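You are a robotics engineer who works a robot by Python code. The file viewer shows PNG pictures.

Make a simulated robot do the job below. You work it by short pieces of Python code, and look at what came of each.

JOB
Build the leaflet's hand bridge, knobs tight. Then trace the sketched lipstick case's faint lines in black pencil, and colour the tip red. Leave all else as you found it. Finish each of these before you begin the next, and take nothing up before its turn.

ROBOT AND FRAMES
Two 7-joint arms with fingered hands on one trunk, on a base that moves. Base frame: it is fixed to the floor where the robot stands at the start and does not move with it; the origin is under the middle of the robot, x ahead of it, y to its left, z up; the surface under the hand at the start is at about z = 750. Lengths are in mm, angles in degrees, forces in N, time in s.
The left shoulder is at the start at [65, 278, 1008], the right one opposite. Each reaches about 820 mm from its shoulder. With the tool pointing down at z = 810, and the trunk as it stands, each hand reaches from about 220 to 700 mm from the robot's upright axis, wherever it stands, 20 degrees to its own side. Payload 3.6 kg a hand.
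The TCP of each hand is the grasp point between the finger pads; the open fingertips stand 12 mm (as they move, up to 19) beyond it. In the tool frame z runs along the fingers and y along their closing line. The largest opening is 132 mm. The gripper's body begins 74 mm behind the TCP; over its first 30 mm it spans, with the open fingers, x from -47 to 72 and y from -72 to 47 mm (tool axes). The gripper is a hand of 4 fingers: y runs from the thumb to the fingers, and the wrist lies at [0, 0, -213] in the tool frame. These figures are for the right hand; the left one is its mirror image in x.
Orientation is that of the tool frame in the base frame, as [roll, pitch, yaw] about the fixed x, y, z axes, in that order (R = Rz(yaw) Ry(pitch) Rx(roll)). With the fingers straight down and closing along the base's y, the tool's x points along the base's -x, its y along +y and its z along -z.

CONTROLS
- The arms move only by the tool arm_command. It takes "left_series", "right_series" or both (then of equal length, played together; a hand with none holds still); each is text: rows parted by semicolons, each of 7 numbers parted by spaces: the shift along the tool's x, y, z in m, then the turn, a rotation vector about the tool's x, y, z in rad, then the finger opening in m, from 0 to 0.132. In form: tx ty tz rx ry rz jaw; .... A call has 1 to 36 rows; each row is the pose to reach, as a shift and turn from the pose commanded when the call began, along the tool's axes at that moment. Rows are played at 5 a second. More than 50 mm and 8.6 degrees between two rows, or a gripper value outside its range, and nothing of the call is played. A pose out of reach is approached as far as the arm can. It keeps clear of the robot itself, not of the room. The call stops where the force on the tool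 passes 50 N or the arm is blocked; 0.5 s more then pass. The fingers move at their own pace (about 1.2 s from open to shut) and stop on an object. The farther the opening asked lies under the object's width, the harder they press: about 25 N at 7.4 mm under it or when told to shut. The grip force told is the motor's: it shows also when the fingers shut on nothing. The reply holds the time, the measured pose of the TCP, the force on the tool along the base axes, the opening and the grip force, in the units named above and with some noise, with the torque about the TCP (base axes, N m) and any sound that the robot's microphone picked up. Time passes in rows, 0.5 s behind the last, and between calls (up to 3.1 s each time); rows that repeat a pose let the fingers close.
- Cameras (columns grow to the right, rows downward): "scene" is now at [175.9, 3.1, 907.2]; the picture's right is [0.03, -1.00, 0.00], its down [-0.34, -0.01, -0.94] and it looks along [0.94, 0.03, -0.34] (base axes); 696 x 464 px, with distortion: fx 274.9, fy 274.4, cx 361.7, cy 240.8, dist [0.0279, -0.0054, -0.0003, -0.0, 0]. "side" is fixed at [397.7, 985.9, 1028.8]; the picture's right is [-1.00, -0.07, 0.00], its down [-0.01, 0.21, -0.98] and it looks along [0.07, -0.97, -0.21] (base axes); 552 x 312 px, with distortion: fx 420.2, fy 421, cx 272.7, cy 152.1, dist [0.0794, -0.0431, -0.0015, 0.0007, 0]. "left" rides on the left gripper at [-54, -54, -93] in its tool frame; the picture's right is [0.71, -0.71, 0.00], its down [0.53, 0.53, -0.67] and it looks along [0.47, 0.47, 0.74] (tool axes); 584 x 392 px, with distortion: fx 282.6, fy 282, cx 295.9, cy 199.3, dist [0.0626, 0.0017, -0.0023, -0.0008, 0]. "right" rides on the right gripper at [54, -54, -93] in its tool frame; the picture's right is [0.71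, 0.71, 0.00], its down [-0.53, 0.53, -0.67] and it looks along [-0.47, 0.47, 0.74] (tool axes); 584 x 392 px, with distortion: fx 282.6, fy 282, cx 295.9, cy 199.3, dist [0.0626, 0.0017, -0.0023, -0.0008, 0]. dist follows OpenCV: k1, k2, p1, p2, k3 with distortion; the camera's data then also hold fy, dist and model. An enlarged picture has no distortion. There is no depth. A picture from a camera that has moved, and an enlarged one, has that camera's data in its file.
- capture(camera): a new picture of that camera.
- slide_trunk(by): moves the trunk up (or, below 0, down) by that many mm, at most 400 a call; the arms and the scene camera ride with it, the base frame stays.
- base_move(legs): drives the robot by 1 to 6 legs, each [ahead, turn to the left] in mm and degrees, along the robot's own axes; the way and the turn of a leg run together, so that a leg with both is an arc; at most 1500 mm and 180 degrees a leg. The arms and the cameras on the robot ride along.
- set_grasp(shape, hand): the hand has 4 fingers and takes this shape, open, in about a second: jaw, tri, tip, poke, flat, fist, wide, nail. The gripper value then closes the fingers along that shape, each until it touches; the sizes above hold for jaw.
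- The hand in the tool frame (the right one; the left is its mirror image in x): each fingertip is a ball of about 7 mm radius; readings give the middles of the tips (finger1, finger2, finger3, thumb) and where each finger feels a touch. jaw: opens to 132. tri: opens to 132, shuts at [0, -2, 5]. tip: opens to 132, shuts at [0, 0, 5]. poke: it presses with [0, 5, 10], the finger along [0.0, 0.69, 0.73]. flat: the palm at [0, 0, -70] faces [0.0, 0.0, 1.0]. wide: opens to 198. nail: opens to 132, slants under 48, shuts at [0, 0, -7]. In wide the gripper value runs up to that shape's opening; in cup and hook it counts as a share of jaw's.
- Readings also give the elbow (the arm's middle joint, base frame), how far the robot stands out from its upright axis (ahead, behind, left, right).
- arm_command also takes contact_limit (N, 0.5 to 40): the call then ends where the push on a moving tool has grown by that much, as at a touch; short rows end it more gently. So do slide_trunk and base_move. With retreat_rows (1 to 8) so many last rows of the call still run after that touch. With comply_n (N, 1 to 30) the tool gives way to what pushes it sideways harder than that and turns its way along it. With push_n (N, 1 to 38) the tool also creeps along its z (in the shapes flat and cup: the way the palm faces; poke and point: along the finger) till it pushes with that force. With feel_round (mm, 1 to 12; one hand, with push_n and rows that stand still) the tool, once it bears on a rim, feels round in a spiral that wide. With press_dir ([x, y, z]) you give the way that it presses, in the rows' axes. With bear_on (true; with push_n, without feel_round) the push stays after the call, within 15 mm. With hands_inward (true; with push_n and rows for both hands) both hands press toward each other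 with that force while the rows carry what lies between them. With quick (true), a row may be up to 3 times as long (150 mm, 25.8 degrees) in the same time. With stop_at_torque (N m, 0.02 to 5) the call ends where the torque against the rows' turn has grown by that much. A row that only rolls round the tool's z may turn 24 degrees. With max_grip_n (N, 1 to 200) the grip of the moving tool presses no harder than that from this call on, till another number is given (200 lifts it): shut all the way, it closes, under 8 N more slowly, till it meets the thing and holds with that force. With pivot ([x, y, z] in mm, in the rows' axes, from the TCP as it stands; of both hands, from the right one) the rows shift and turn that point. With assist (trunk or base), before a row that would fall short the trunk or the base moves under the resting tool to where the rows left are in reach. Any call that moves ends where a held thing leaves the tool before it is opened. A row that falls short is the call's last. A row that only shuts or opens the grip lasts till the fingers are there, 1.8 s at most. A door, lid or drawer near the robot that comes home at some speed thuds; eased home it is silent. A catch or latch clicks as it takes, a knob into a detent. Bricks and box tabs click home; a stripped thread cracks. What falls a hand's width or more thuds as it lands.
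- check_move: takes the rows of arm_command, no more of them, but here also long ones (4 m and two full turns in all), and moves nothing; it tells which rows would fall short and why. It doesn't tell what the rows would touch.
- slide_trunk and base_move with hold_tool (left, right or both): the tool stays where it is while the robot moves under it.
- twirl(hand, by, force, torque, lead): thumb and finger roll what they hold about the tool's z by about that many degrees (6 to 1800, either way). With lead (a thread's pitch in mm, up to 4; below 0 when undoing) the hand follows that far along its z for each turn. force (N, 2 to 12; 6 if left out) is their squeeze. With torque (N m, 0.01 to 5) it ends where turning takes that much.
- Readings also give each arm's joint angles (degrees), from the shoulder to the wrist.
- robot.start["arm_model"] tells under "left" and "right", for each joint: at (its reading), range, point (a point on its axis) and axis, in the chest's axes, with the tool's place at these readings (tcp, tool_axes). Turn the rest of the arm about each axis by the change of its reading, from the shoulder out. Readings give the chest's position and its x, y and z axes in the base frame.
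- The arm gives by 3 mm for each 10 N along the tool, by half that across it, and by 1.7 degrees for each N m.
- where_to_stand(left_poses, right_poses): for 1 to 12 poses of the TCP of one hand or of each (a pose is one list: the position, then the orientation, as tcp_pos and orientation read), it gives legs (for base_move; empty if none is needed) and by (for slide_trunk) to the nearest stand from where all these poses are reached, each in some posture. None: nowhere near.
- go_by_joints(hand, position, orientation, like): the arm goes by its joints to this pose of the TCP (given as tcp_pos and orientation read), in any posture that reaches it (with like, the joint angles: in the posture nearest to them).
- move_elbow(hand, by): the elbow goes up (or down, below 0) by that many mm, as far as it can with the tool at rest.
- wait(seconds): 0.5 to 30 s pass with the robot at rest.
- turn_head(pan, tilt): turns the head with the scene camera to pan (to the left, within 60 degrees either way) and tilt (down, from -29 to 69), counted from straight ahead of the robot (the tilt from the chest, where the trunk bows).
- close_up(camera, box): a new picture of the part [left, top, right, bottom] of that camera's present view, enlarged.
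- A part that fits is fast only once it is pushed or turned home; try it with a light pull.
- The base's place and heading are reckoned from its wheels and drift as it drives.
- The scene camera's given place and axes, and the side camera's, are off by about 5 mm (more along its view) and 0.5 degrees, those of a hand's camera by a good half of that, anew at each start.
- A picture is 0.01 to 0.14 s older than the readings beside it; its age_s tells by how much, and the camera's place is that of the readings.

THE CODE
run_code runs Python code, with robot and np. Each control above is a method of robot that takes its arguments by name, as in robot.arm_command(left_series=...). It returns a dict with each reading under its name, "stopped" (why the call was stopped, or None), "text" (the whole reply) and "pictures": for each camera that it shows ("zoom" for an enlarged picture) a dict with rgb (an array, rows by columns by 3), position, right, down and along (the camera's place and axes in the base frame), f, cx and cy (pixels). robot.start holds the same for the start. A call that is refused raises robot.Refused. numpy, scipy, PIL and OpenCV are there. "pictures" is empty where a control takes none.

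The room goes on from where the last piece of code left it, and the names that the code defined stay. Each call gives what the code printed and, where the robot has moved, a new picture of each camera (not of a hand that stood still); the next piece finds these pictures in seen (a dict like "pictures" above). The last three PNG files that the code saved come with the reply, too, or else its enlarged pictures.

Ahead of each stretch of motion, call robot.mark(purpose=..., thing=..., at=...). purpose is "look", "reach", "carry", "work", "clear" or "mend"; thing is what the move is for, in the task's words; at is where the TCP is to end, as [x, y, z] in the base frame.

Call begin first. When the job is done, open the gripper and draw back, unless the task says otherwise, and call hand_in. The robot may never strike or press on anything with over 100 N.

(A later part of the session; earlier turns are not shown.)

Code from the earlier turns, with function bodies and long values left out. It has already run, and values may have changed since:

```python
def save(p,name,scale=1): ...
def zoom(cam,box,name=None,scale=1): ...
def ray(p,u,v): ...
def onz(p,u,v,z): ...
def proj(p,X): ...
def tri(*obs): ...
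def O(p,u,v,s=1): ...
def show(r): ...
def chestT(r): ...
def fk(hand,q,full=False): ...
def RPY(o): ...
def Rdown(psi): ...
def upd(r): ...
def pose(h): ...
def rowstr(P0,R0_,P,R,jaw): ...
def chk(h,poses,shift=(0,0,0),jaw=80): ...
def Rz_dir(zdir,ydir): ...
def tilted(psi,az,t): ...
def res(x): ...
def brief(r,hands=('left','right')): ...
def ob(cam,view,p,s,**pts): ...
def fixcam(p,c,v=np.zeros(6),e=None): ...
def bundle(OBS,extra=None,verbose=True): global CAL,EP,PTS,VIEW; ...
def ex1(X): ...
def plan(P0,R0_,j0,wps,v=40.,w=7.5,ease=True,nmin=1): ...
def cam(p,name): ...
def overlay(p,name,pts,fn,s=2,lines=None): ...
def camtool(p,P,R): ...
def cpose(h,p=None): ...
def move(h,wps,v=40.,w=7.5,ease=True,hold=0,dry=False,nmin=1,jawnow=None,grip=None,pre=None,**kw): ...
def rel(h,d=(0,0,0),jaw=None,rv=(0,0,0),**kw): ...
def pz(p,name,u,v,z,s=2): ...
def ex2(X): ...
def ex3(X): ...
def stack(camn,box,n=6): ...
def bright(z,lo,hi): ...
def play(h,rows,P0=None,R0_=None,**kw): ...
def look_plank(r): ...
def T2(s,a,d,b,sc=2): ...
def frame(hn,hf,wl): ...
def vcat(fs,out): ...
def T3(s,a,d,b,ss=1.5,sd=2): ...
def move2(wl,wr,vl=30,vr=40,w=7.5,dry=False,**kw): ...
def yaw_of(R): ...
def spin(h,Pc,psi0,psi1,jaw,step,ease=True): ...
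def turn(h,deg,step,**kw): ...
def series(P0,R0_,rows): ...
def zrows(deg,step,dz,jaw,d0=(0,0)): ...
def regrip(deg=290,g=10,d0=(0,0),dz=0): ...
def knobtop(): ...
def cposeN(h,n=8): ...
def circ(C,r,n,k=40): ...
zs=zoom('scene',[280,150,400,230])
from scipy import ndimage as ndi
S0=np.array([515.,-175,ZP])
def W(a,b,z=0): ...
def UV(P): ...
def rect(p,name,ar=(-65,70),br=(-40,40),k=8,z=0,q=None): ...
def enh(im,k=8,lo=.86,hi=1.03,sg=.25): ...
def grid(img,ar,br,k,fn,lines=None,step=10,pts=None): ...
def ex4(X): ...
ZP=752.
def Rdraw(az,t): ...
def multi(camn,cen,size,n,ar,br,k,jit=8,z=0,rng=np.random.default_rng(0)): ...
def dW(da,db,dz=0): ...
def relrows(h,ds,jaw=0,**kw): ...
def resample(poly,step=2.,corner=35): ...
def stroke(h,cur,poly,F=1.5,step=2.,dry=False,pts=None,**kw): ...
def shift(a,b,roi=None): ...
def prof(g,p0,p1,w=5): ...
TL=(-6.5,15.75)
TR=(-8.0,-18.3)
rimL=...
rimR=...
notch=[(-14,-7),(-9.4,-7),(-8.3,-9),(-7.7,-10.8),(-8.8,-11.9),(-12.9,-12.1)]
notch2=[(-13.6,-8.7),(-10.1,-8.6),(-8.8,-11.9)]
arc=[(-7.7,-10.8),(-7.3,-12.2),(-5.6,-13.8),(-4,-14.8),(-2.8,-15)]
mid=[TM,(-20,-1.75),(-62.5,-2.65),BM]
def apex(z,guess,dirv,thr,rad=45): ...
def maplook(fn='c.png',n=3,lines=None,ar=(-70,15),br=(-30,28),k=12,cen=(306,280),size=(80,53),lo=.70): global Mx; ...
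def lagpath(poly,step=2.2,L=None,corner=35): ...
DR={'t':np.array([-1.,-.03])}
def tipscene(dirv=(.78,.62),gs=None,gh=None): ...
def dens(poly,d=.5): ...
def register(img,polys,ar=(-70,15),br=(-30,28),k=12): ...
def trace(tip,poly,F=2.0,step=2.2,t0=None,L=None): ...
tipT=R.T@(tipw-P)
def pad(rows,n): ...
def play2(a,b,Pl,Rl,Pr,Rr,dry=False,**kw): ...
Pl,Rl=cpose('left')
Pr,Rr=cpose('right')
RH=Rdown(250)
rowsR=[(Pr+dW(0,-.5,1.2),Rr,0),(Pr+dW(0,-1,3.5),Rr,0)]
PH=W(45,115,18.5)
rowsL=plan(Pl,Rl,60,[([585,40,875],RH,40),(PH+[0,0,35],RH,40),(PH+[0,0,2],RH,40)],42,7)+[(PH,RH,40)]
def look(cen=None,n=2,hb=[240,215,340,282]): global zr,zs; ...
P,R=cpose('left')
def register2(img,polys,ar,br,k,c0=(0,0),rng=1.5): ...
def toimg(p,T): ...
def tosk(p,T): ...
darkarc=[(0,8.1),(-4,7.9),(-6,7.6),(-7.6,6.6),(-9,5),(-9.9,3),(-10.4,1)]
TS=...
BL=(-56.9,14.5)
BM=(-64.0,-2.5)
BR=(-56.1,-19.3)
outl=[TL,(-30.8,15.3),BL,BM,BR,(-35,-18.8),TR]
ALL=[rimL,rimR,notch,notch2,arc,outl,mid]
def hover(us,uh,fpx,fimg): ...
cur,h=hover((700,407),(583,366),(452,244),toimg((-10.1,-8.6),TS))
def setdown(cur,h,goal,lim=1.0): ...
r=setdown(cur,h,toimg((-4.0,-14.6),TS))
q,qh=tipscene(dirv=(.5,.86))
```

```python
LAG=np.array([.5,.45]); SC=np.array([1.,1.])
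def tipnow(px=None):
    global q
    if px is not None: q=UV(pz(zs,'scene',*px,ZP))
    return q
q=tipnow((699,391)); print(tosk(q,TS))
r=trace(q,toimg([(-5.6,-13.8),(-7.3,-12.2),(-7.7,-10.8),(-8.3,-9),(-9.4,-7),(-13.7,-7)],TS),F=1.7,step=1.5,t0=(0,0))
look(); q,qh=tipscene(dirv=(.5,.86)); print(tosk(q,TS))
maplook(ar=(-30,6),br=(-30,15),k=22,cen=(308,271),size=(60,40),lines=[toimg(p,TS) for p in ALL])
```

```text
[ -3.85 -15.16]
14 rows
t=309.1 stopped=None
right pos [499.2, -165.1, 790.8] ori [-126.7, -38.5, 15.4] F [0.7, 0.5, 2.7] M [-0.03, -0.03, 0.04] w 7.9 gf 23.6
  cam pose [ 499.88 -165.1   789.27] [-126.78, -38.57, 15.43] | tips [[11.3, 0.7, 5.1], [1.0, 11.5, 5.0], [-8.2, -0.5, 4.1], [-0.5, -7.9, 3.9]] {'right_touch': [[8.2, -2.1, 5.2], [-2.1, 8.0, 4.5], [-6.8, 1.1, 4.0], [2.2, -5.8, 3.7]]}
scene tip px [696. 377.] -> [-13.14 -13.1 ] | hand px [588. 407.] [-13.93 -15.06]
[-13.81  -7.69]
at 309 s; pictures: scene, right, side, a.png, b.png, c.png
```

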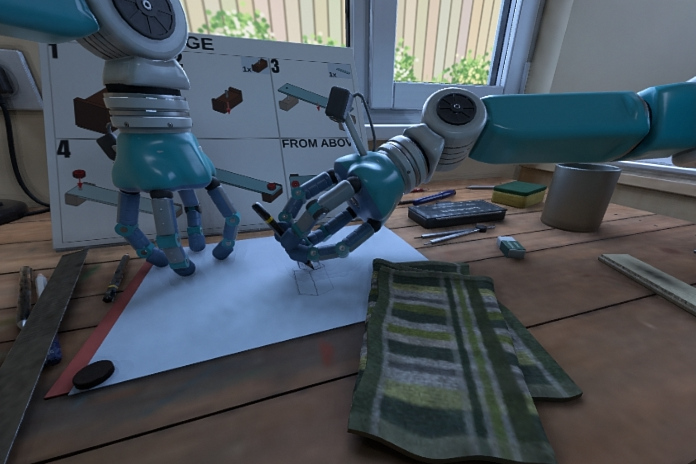

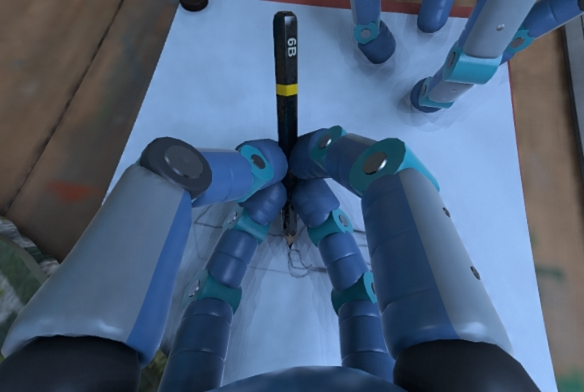

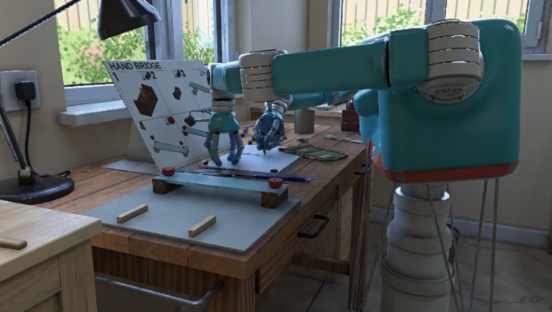

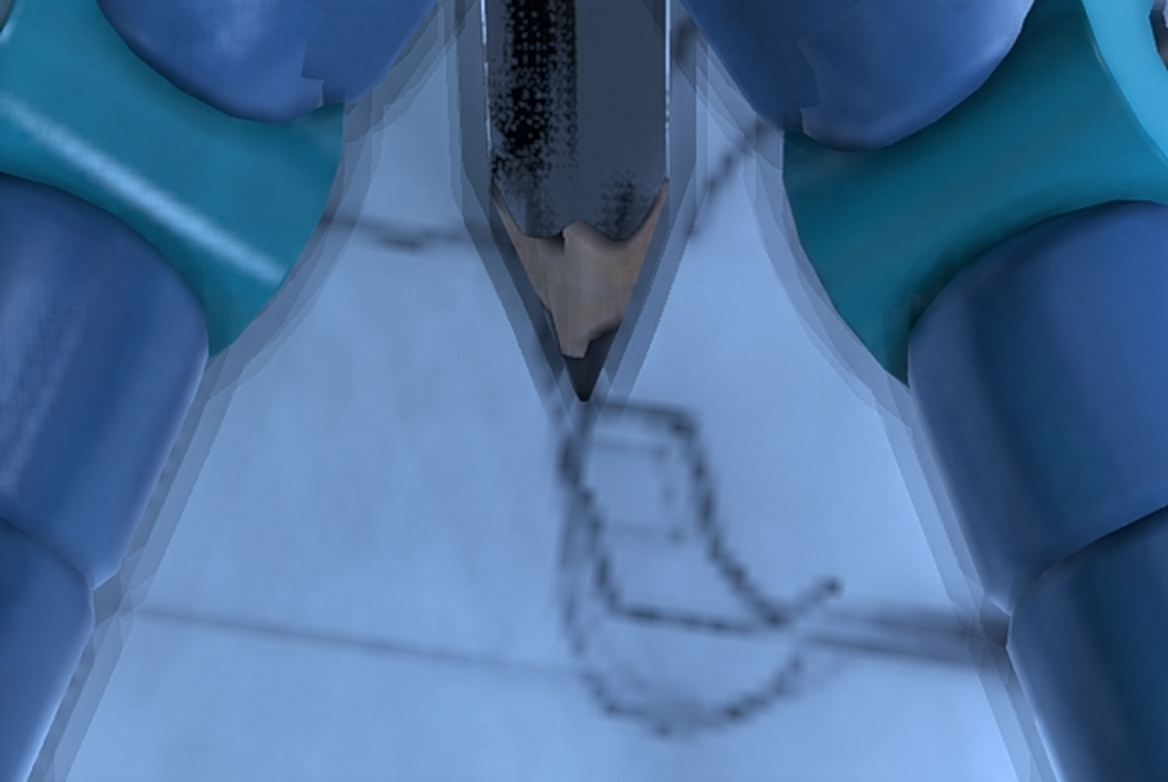

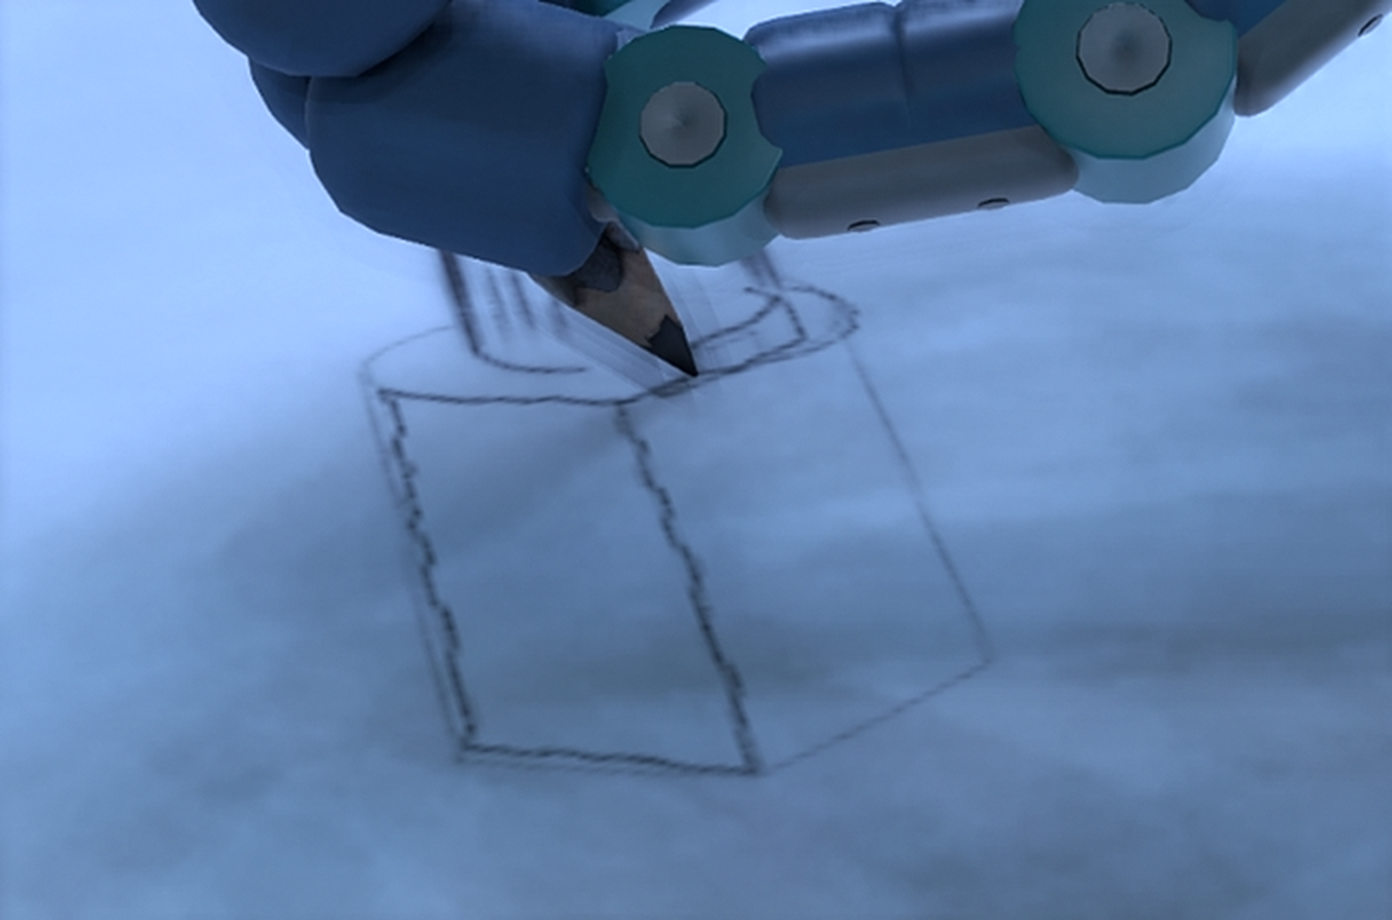

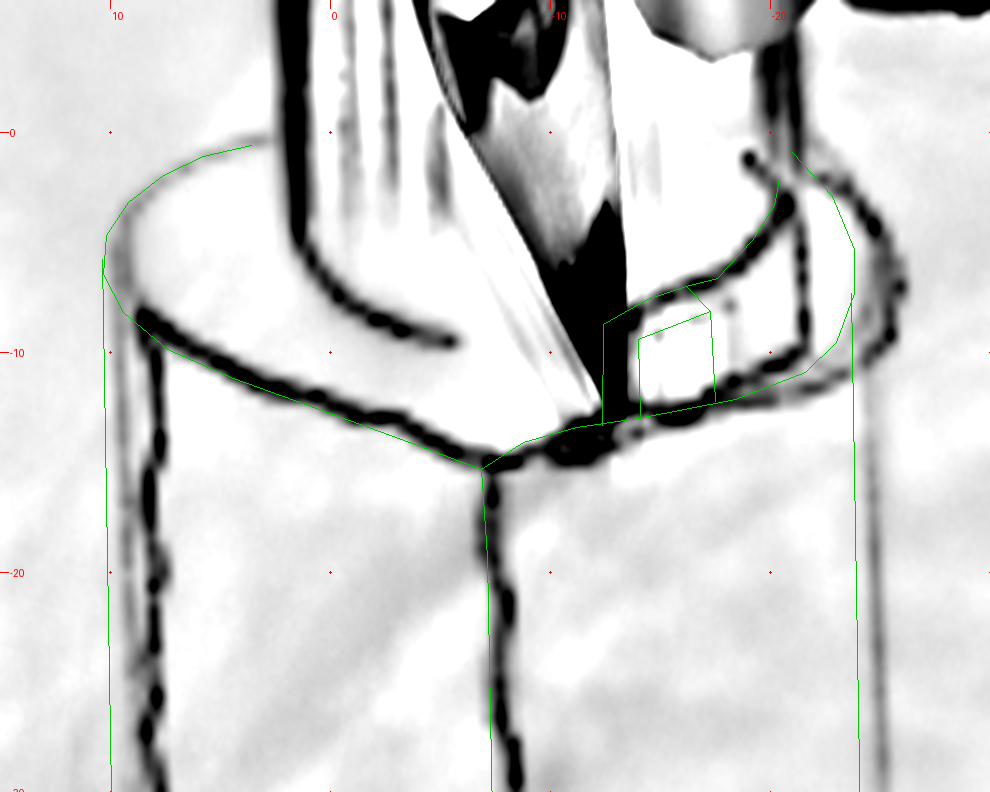

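```python
REG=[[(-13,-18.35),(-35,-18.8),BR,(-62.5,-6)],rimL[7:],darkarc,[(-14,15.6),(-30.8,15.3),(-52,14.65)]]
def rereg(show=True,lines=True):
    global TS,Mx
    ar,br=(-70,15),(-35,23)
    Mx=multi('scene',(311,280),(80,53),3,ar,br,12,jit=2); TS=register2(Mx,REG,ar,br,12,TS[:2]); print('TS',TS)
    if show: grid(enh(Mx,12,.7,1.03,.08),ar,br,12,'c.png',[toimg(p,TS) for p in ALL] if lines else None)
rereg(False); print(tosk(q,TS))
assert np.linalg.norm(tosk(q,TS)-[-13.9,-7])<.8
r=trace(q,toimg([(-13.6,-8.6),(-10.1,-8.6),(-8.8,-11.9),(-12.9,-12.1),(-11.6,-16.2),(-10.2,-17.6),(-8.3,-18.3)],TS),F=1.7,step=1.6)
look(); q,qh=tipscene(dirv=(.5,.86)); rereg(); print(tosk(q,TS))
```

```text
TS [ 0.91 -6.18 -0.3 ]
[-14.02  -6.84]
23 rows
t=314.2 stopped=None
right pos [501.1, -177.8, 790.8] ori [-126.7, -38.5, 15.3] F [-0.1, 0.3, -0.1] M [-0.02, -0.04, -0.02] w 7.9 gf 24.1
  cam pose [ 500.65 -178.03  790.75] [-126.78, -38.51, 15.45] | tips [[11.3, 0.7, 5.1], [1.0, 11.5, 5.0], [-8.2, -0.5, 4.1], [-0.5, -7.9, 3.9]] {'right_touch': [[8.6, -2.2, 4.9], [-2.0, 7.7, 4.1], [-6.1, 1.6, 3.3], [1.6, -5.4, 4.6]]}
scene tip px [674. 395.] -> [ -7.32 -23.69] | hand px [580. 379.] [ -9.52 -25.65]
TS [ 0.95 -6.32 -0.23]
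[ -8.2  -17.28]
at 314 s; pictures: scene, right, side, a.png, b.png, c.png
```

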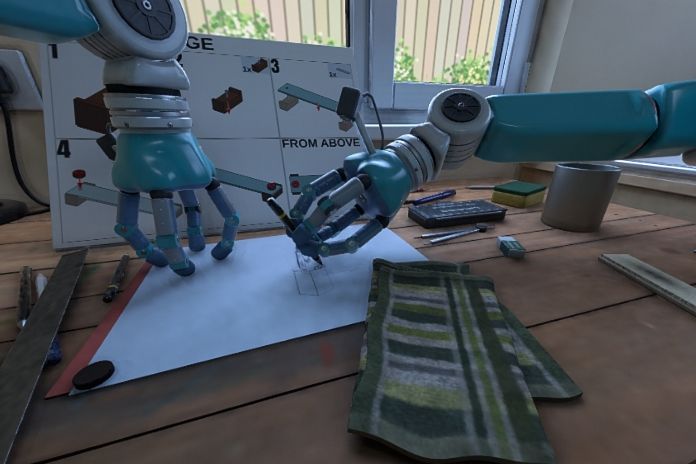

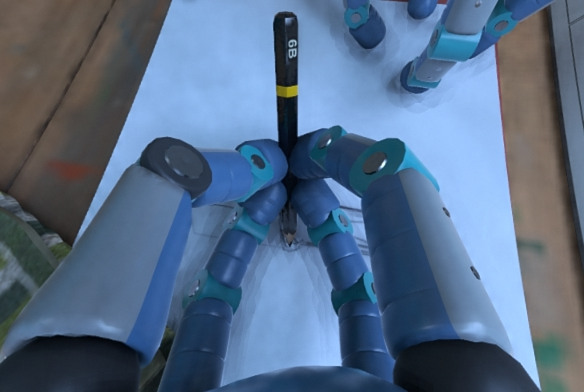

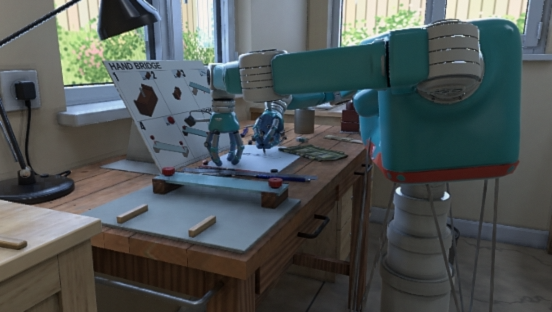

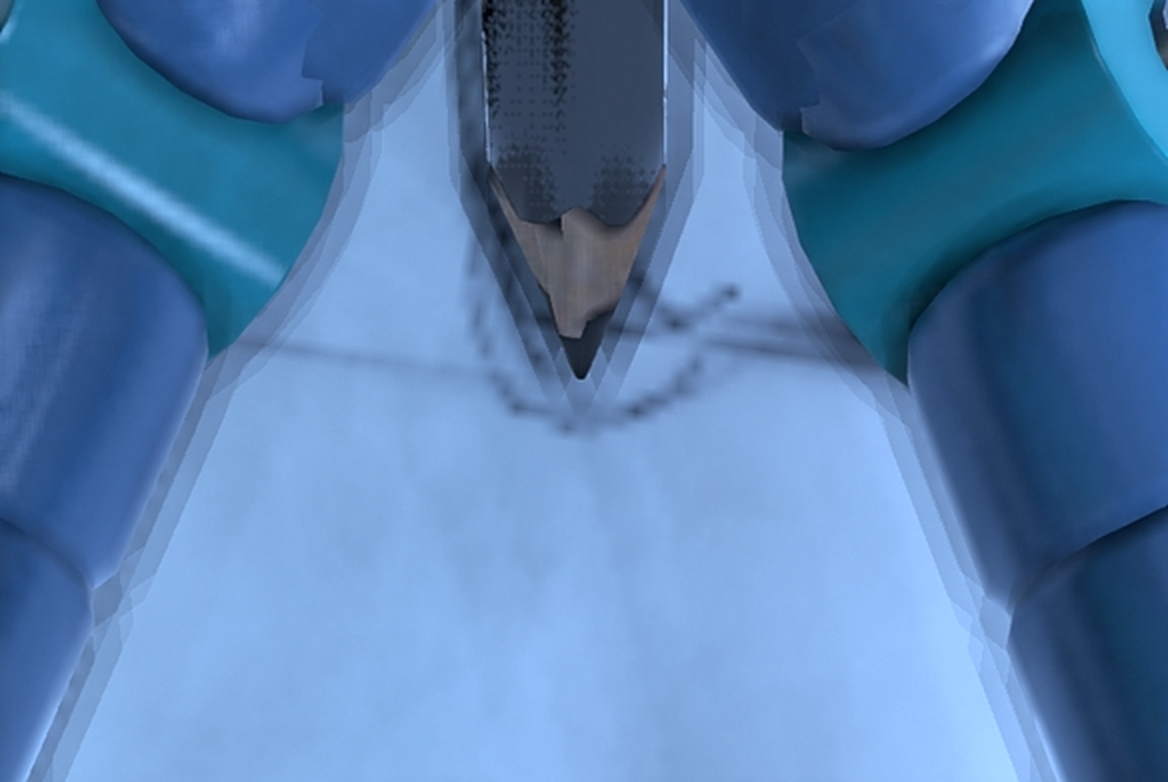

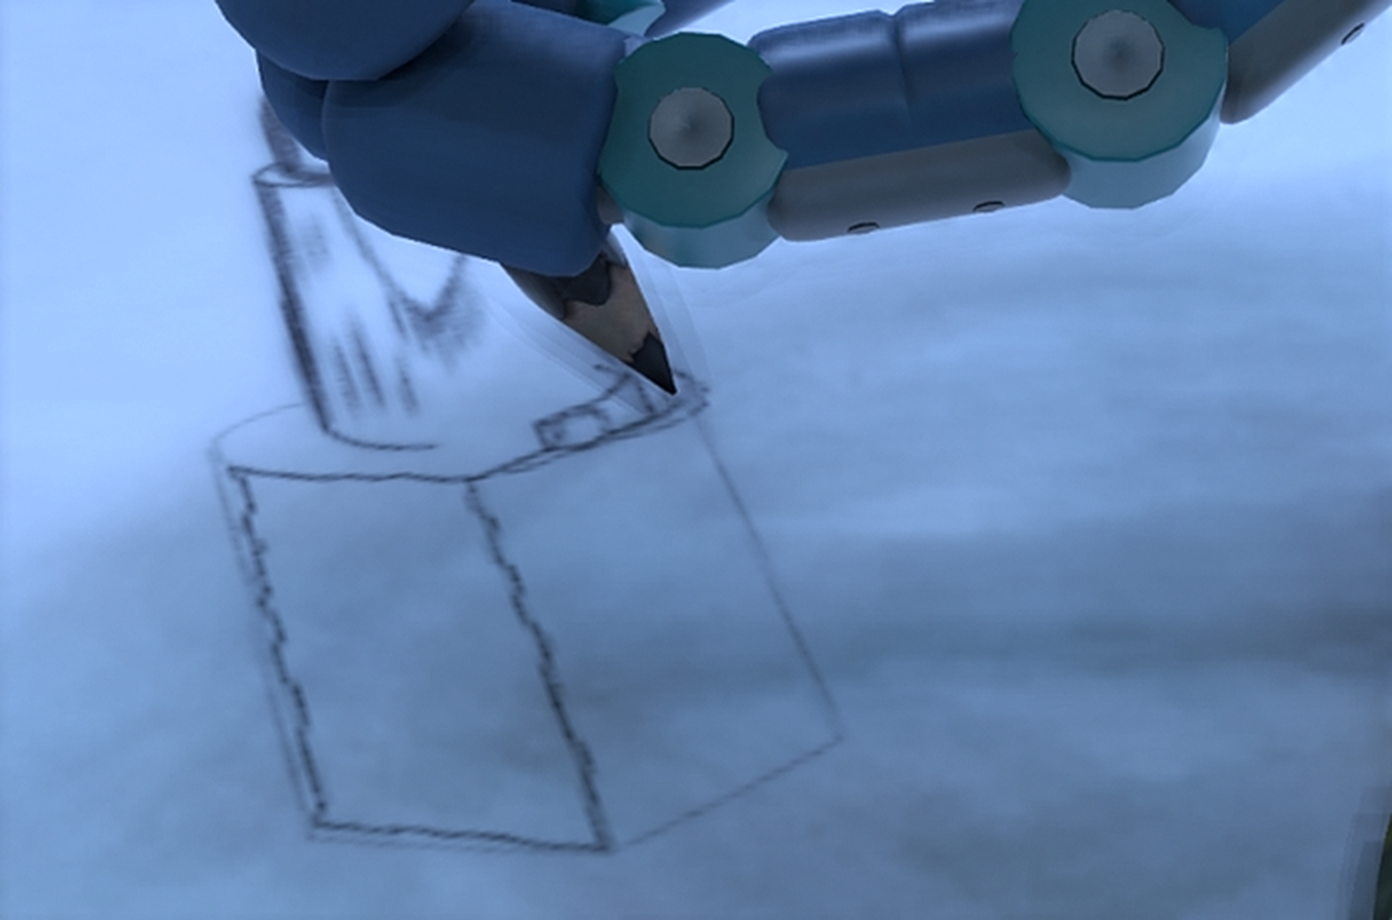

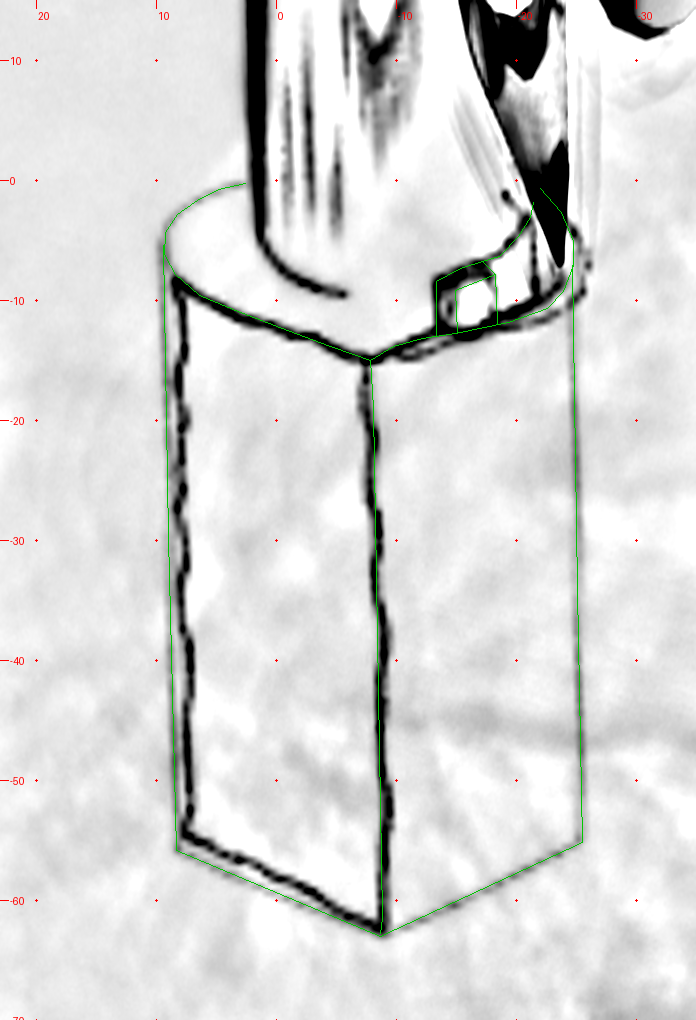

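```python
r=trace(q+[0,-.75],toimg([(-11,-18.35),(-28,-18.65)],TS),F=1.8,step=2.2,t0=(.6,0))
look(); q,qh=tipscene(dirv=(.5,.86)); rereg(); print(tosk(q,TS))
```

```text
11 rows
t=316.9 stopped=None
right pos [481.8, -170.7, 790.5] ori [-126.6, -38.6, 15.2] F [0.8, 0.5, 2.1] M [-0.03, -0.03, 0.0] w 7.8 gf 23.8
  cam pose [ 481.85 -171.84  789.76] [-126.81, -38.58, 15.42] | tips [[11.3, 0.7, 5.1], [1.0, 11.5, 5.0], [-8.2, -0.5, 4.1], [-0.5, -7.9, 3.9]] {'right_touch': [[6.9, -1.8, 5.1], [-1.7, 7.3, 4.2], [-5.7, 2.0, 4.7], [1.6, -5.9, 4.0]]}
scene tip px [695. 385.] -> [-27.34 -25.6 ] | hand px [586. 401.] [-28.8  -27.16]
TS [ 0.8  -6.41 -0.22]
[-28.07 -19.18]
at 317 s; pictures: scene, right, side, a.png, b.png, c.png
```

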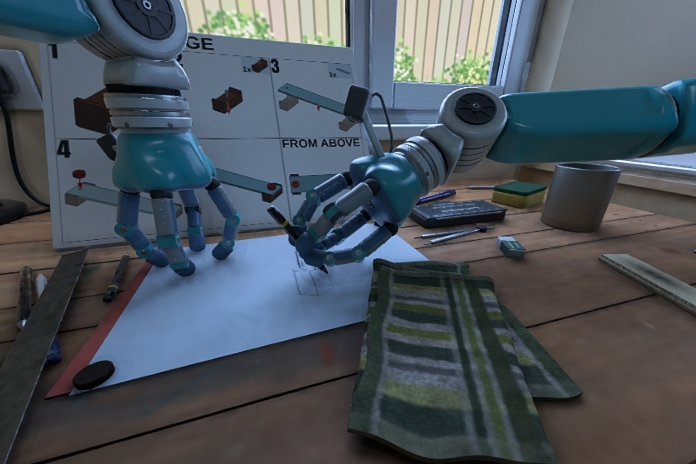

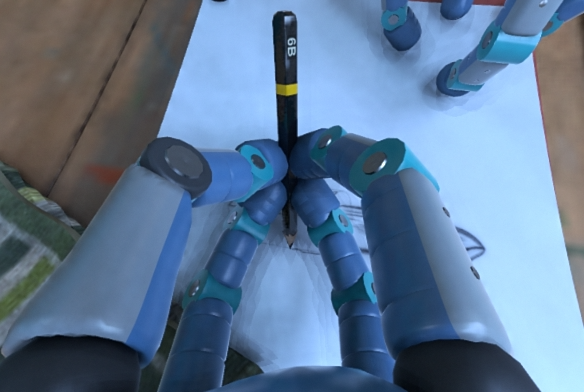

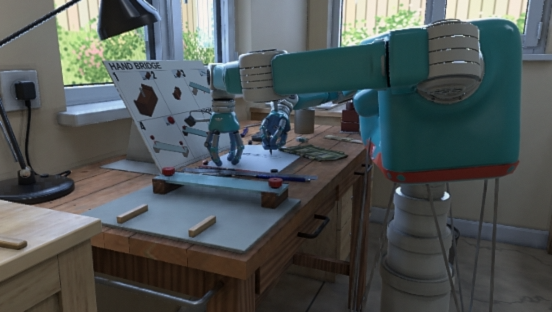

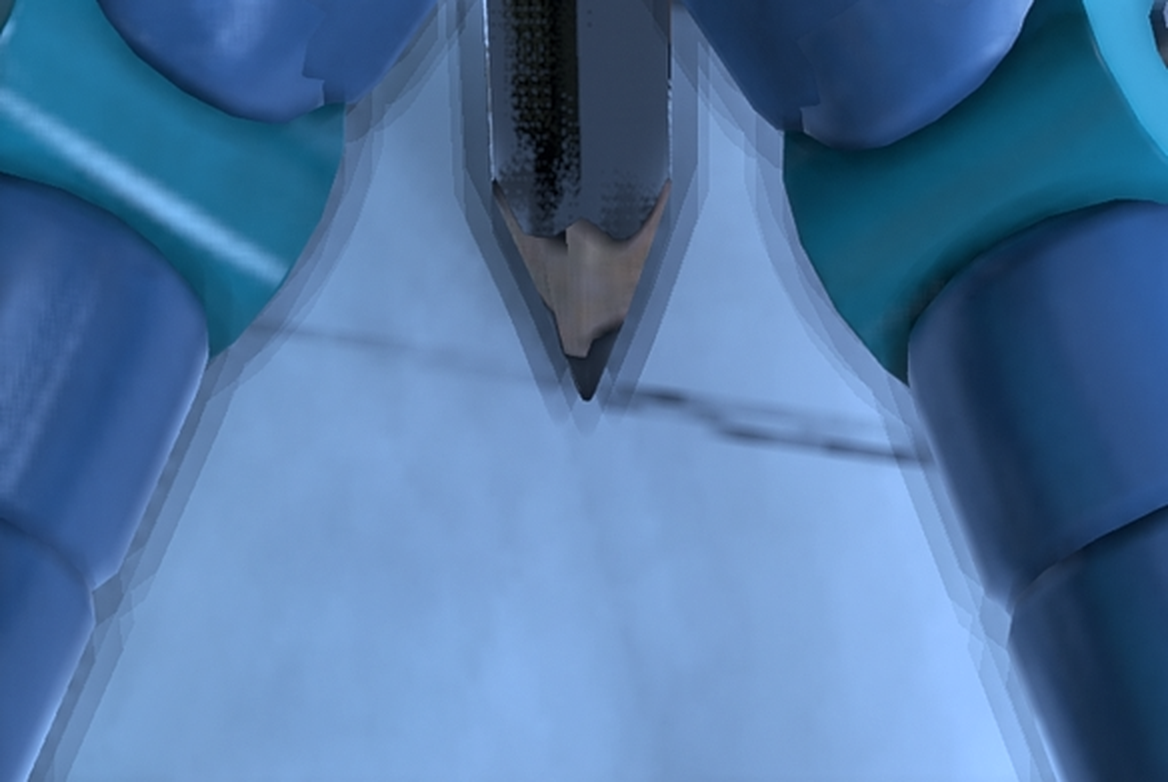

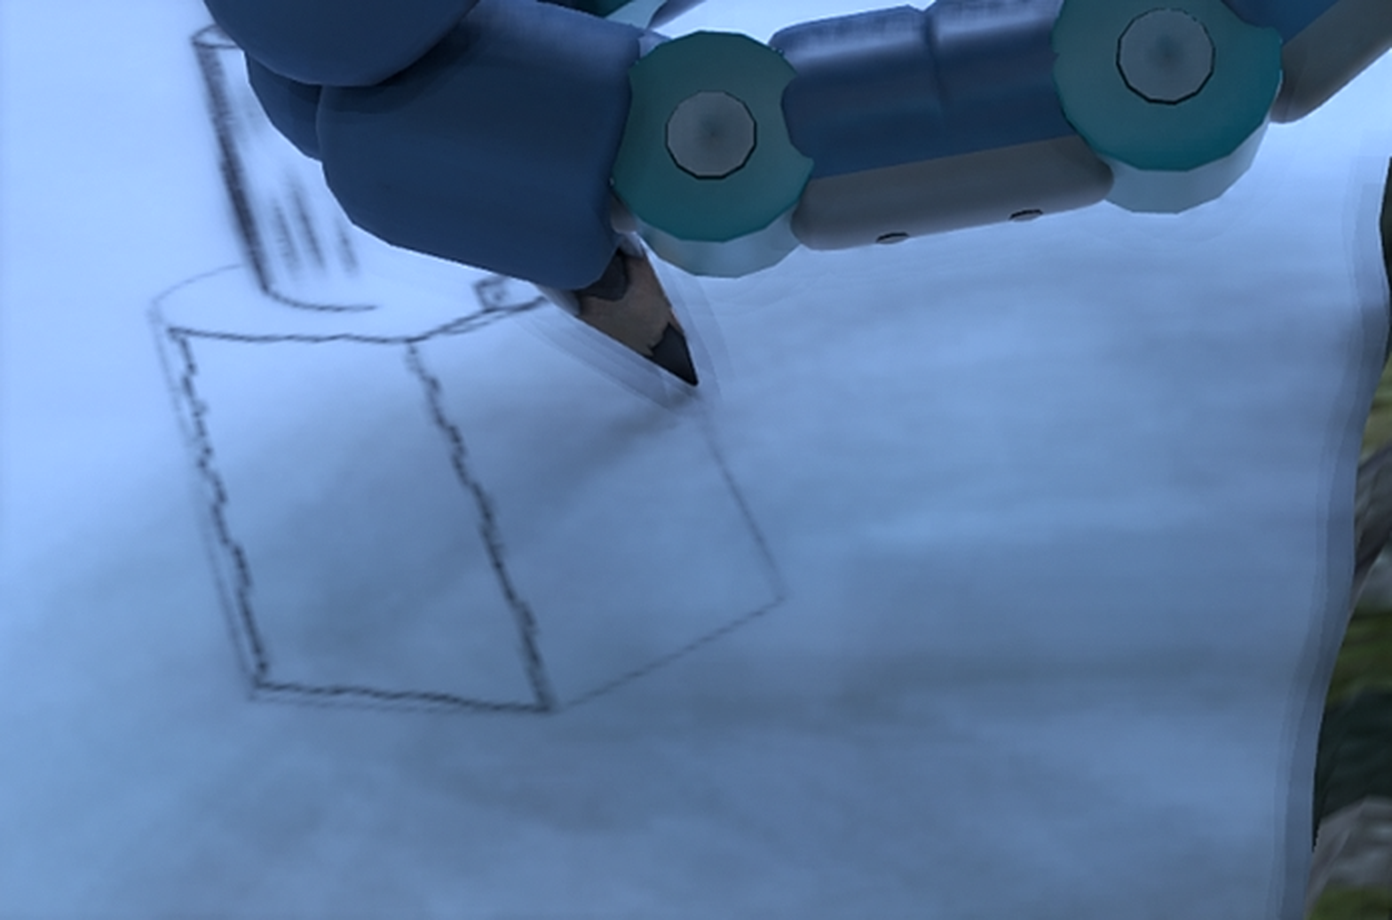

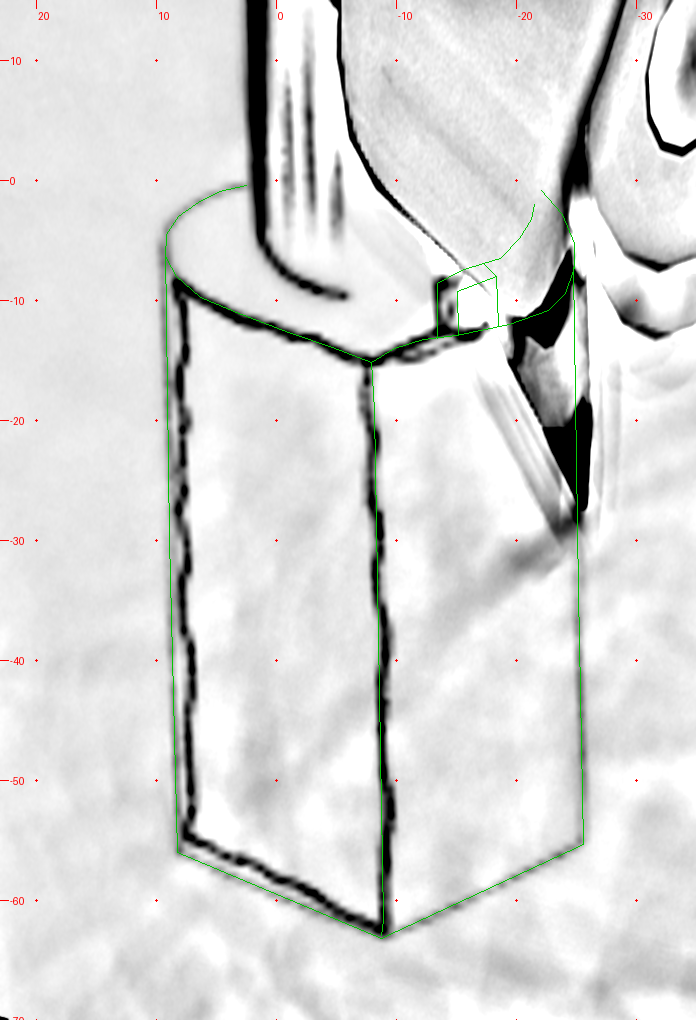

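```python
r=trace(q+[0,-.1],toimg([(-31,-18.72),BR,BM],TS),F=1.8,step=2.2)
look(); q,qh=tipscene(dirv=(.6,.8)); rereg(); print(tosk(q,TS))
```

```text
25 rows
t=322.4 stopped=None
right pos [454.0, -143.5, 789.4] ori [-126.6, -38.6, 15.2] F [0.7, 1.0, 1.6] M [0.01, -0.01, 0.01] w 7.8 gf 24.1
  cam pose [ 453.43 -143.68  790.05] [-126.61, -38.51, 15.29] | tips [[11.3, 0.7, 5.1], [1.0, 11.5, 5.0], [-8.2, -0.5, 4.1], [-0.5, -7.9, 3.9]] {'right_touch': [[7.6, -2.1, 4.3], [-1.9, 7.8, 4.6], [-5.9, 2.3, 4.5], [1.8, -6.1, 4.8]]}
scene tip px [697. 380.] -> [-63.02  -8.74] | hand px [584. 407.] [-65.18 -10.36]
TS [ 1.84 -7.48  0.23]
[-64.87  -1.12]
at 322 s; pictures: scene, right, side, a.png, b.png, c.png
```

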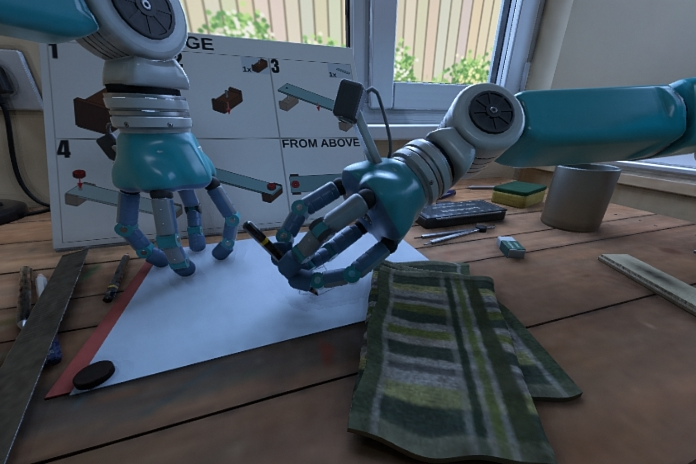

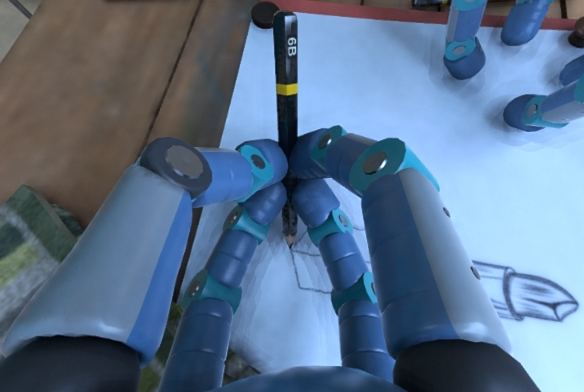

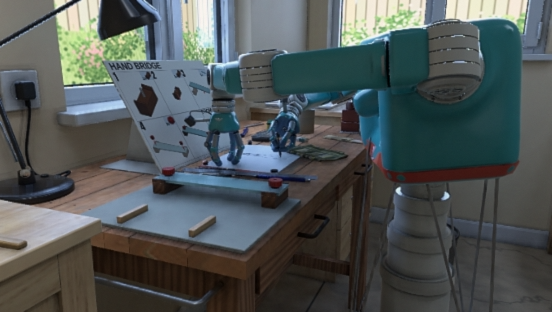

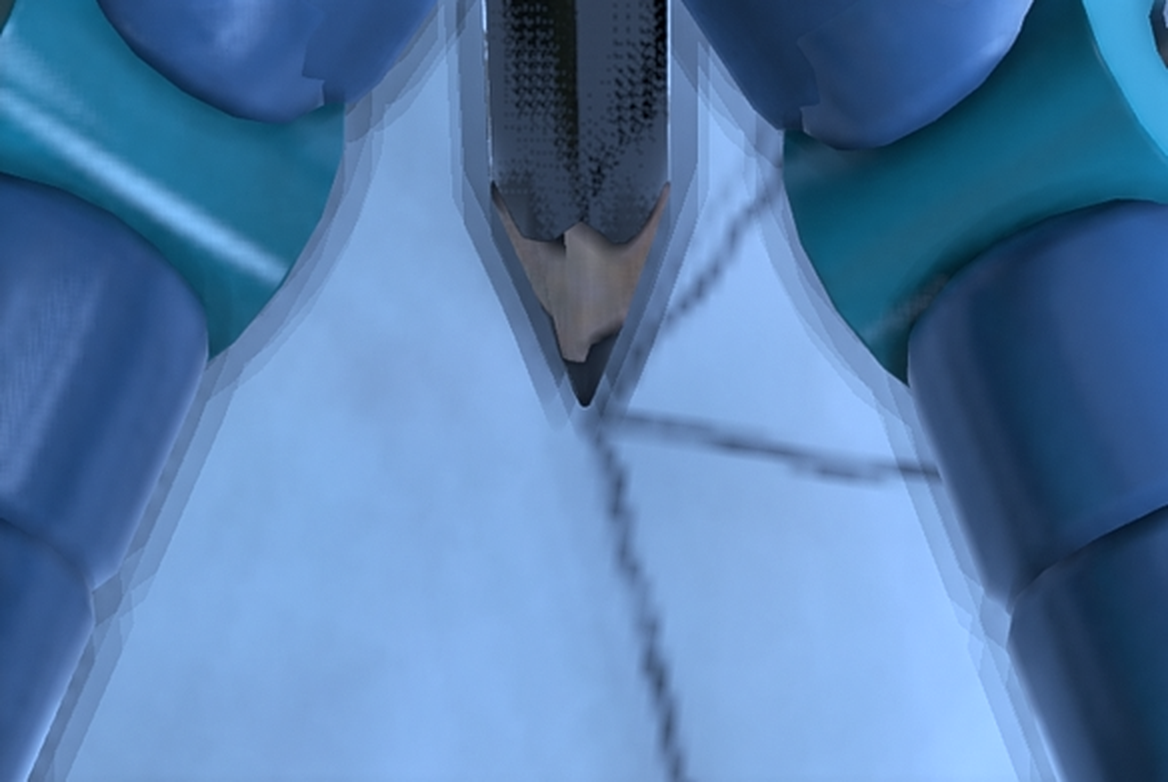

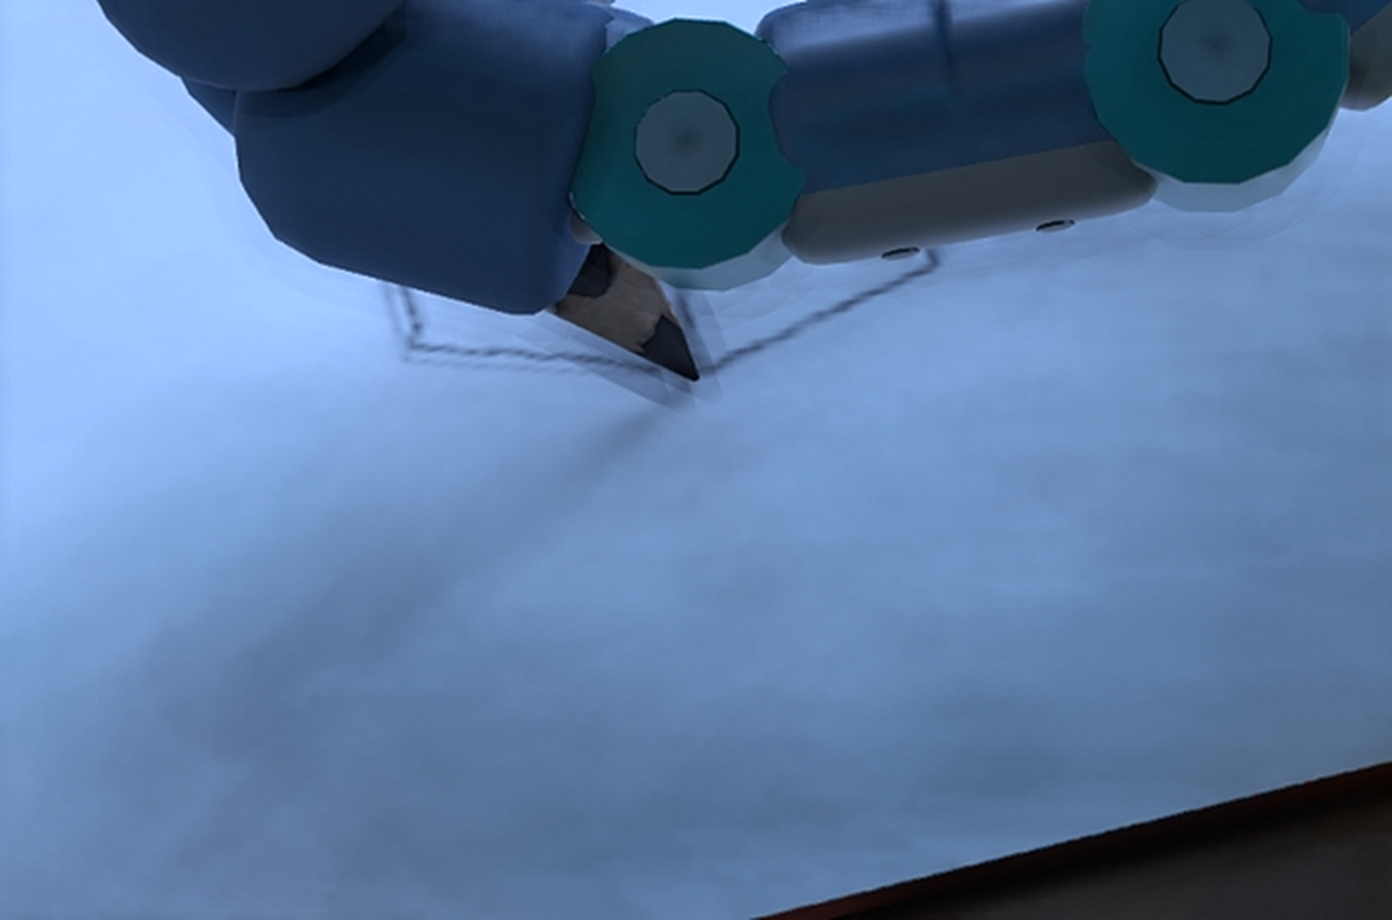

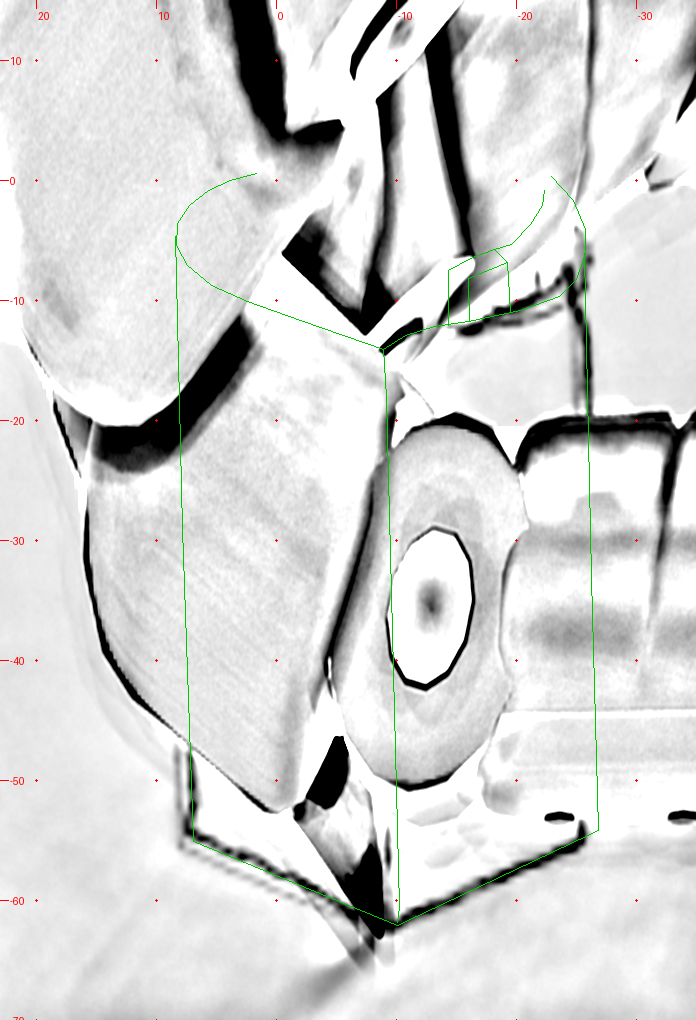

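```python
TS=np.array([.9,-6.5,-.22]); print(tosk(q,TS))
r=trace(q,toimg([(-56.9,14.5),(-50,14.72)],TS),F=1.8,step=2.0)
look(); q,qh=tipscene(dirv=(.65,.76)); print(tosk(q,TS))
maplook(ar=(-70,-30),br=(-30,15),k=22,cen=(306,290),size=(60,40),lines=[toimg(p,TS) for p in ALL])
```

```text
[-63.91  -2.37]
16 rows
t=326.1 stopped=None
right pos [474.4, -132.0, 790.6] ori [-126.7, -38.5, 15.4] F [-0.8, 0.8, 1.7] M [-0.02, -0.01, -0.02] w 7.9 gf 24.8
  cam pose [ 472.78 -132.52  790.29] [-126.69, -38.46, 15.34] | tips [[11.3, 0.7, 5.1], [1.0, 11.5, 5.0], [-8.2, -0.5, 4.1], [-0.5, -7.9, 3.9]] {'right_touch': [[8.6, -1.7, 5.1], [-1.7, 8.0, 4.9], [-5.9, 1.8, 3.9], [2.9, -5.7, 4.5]]}
scene tip px [696. 388.] -> [-48.45   8.03] | hand px [578. 411.] [-50.99   6.43]
[-49.4   14.46]
at 326 s; pictures: scene, right, side, a.png, b.png, c.png
```

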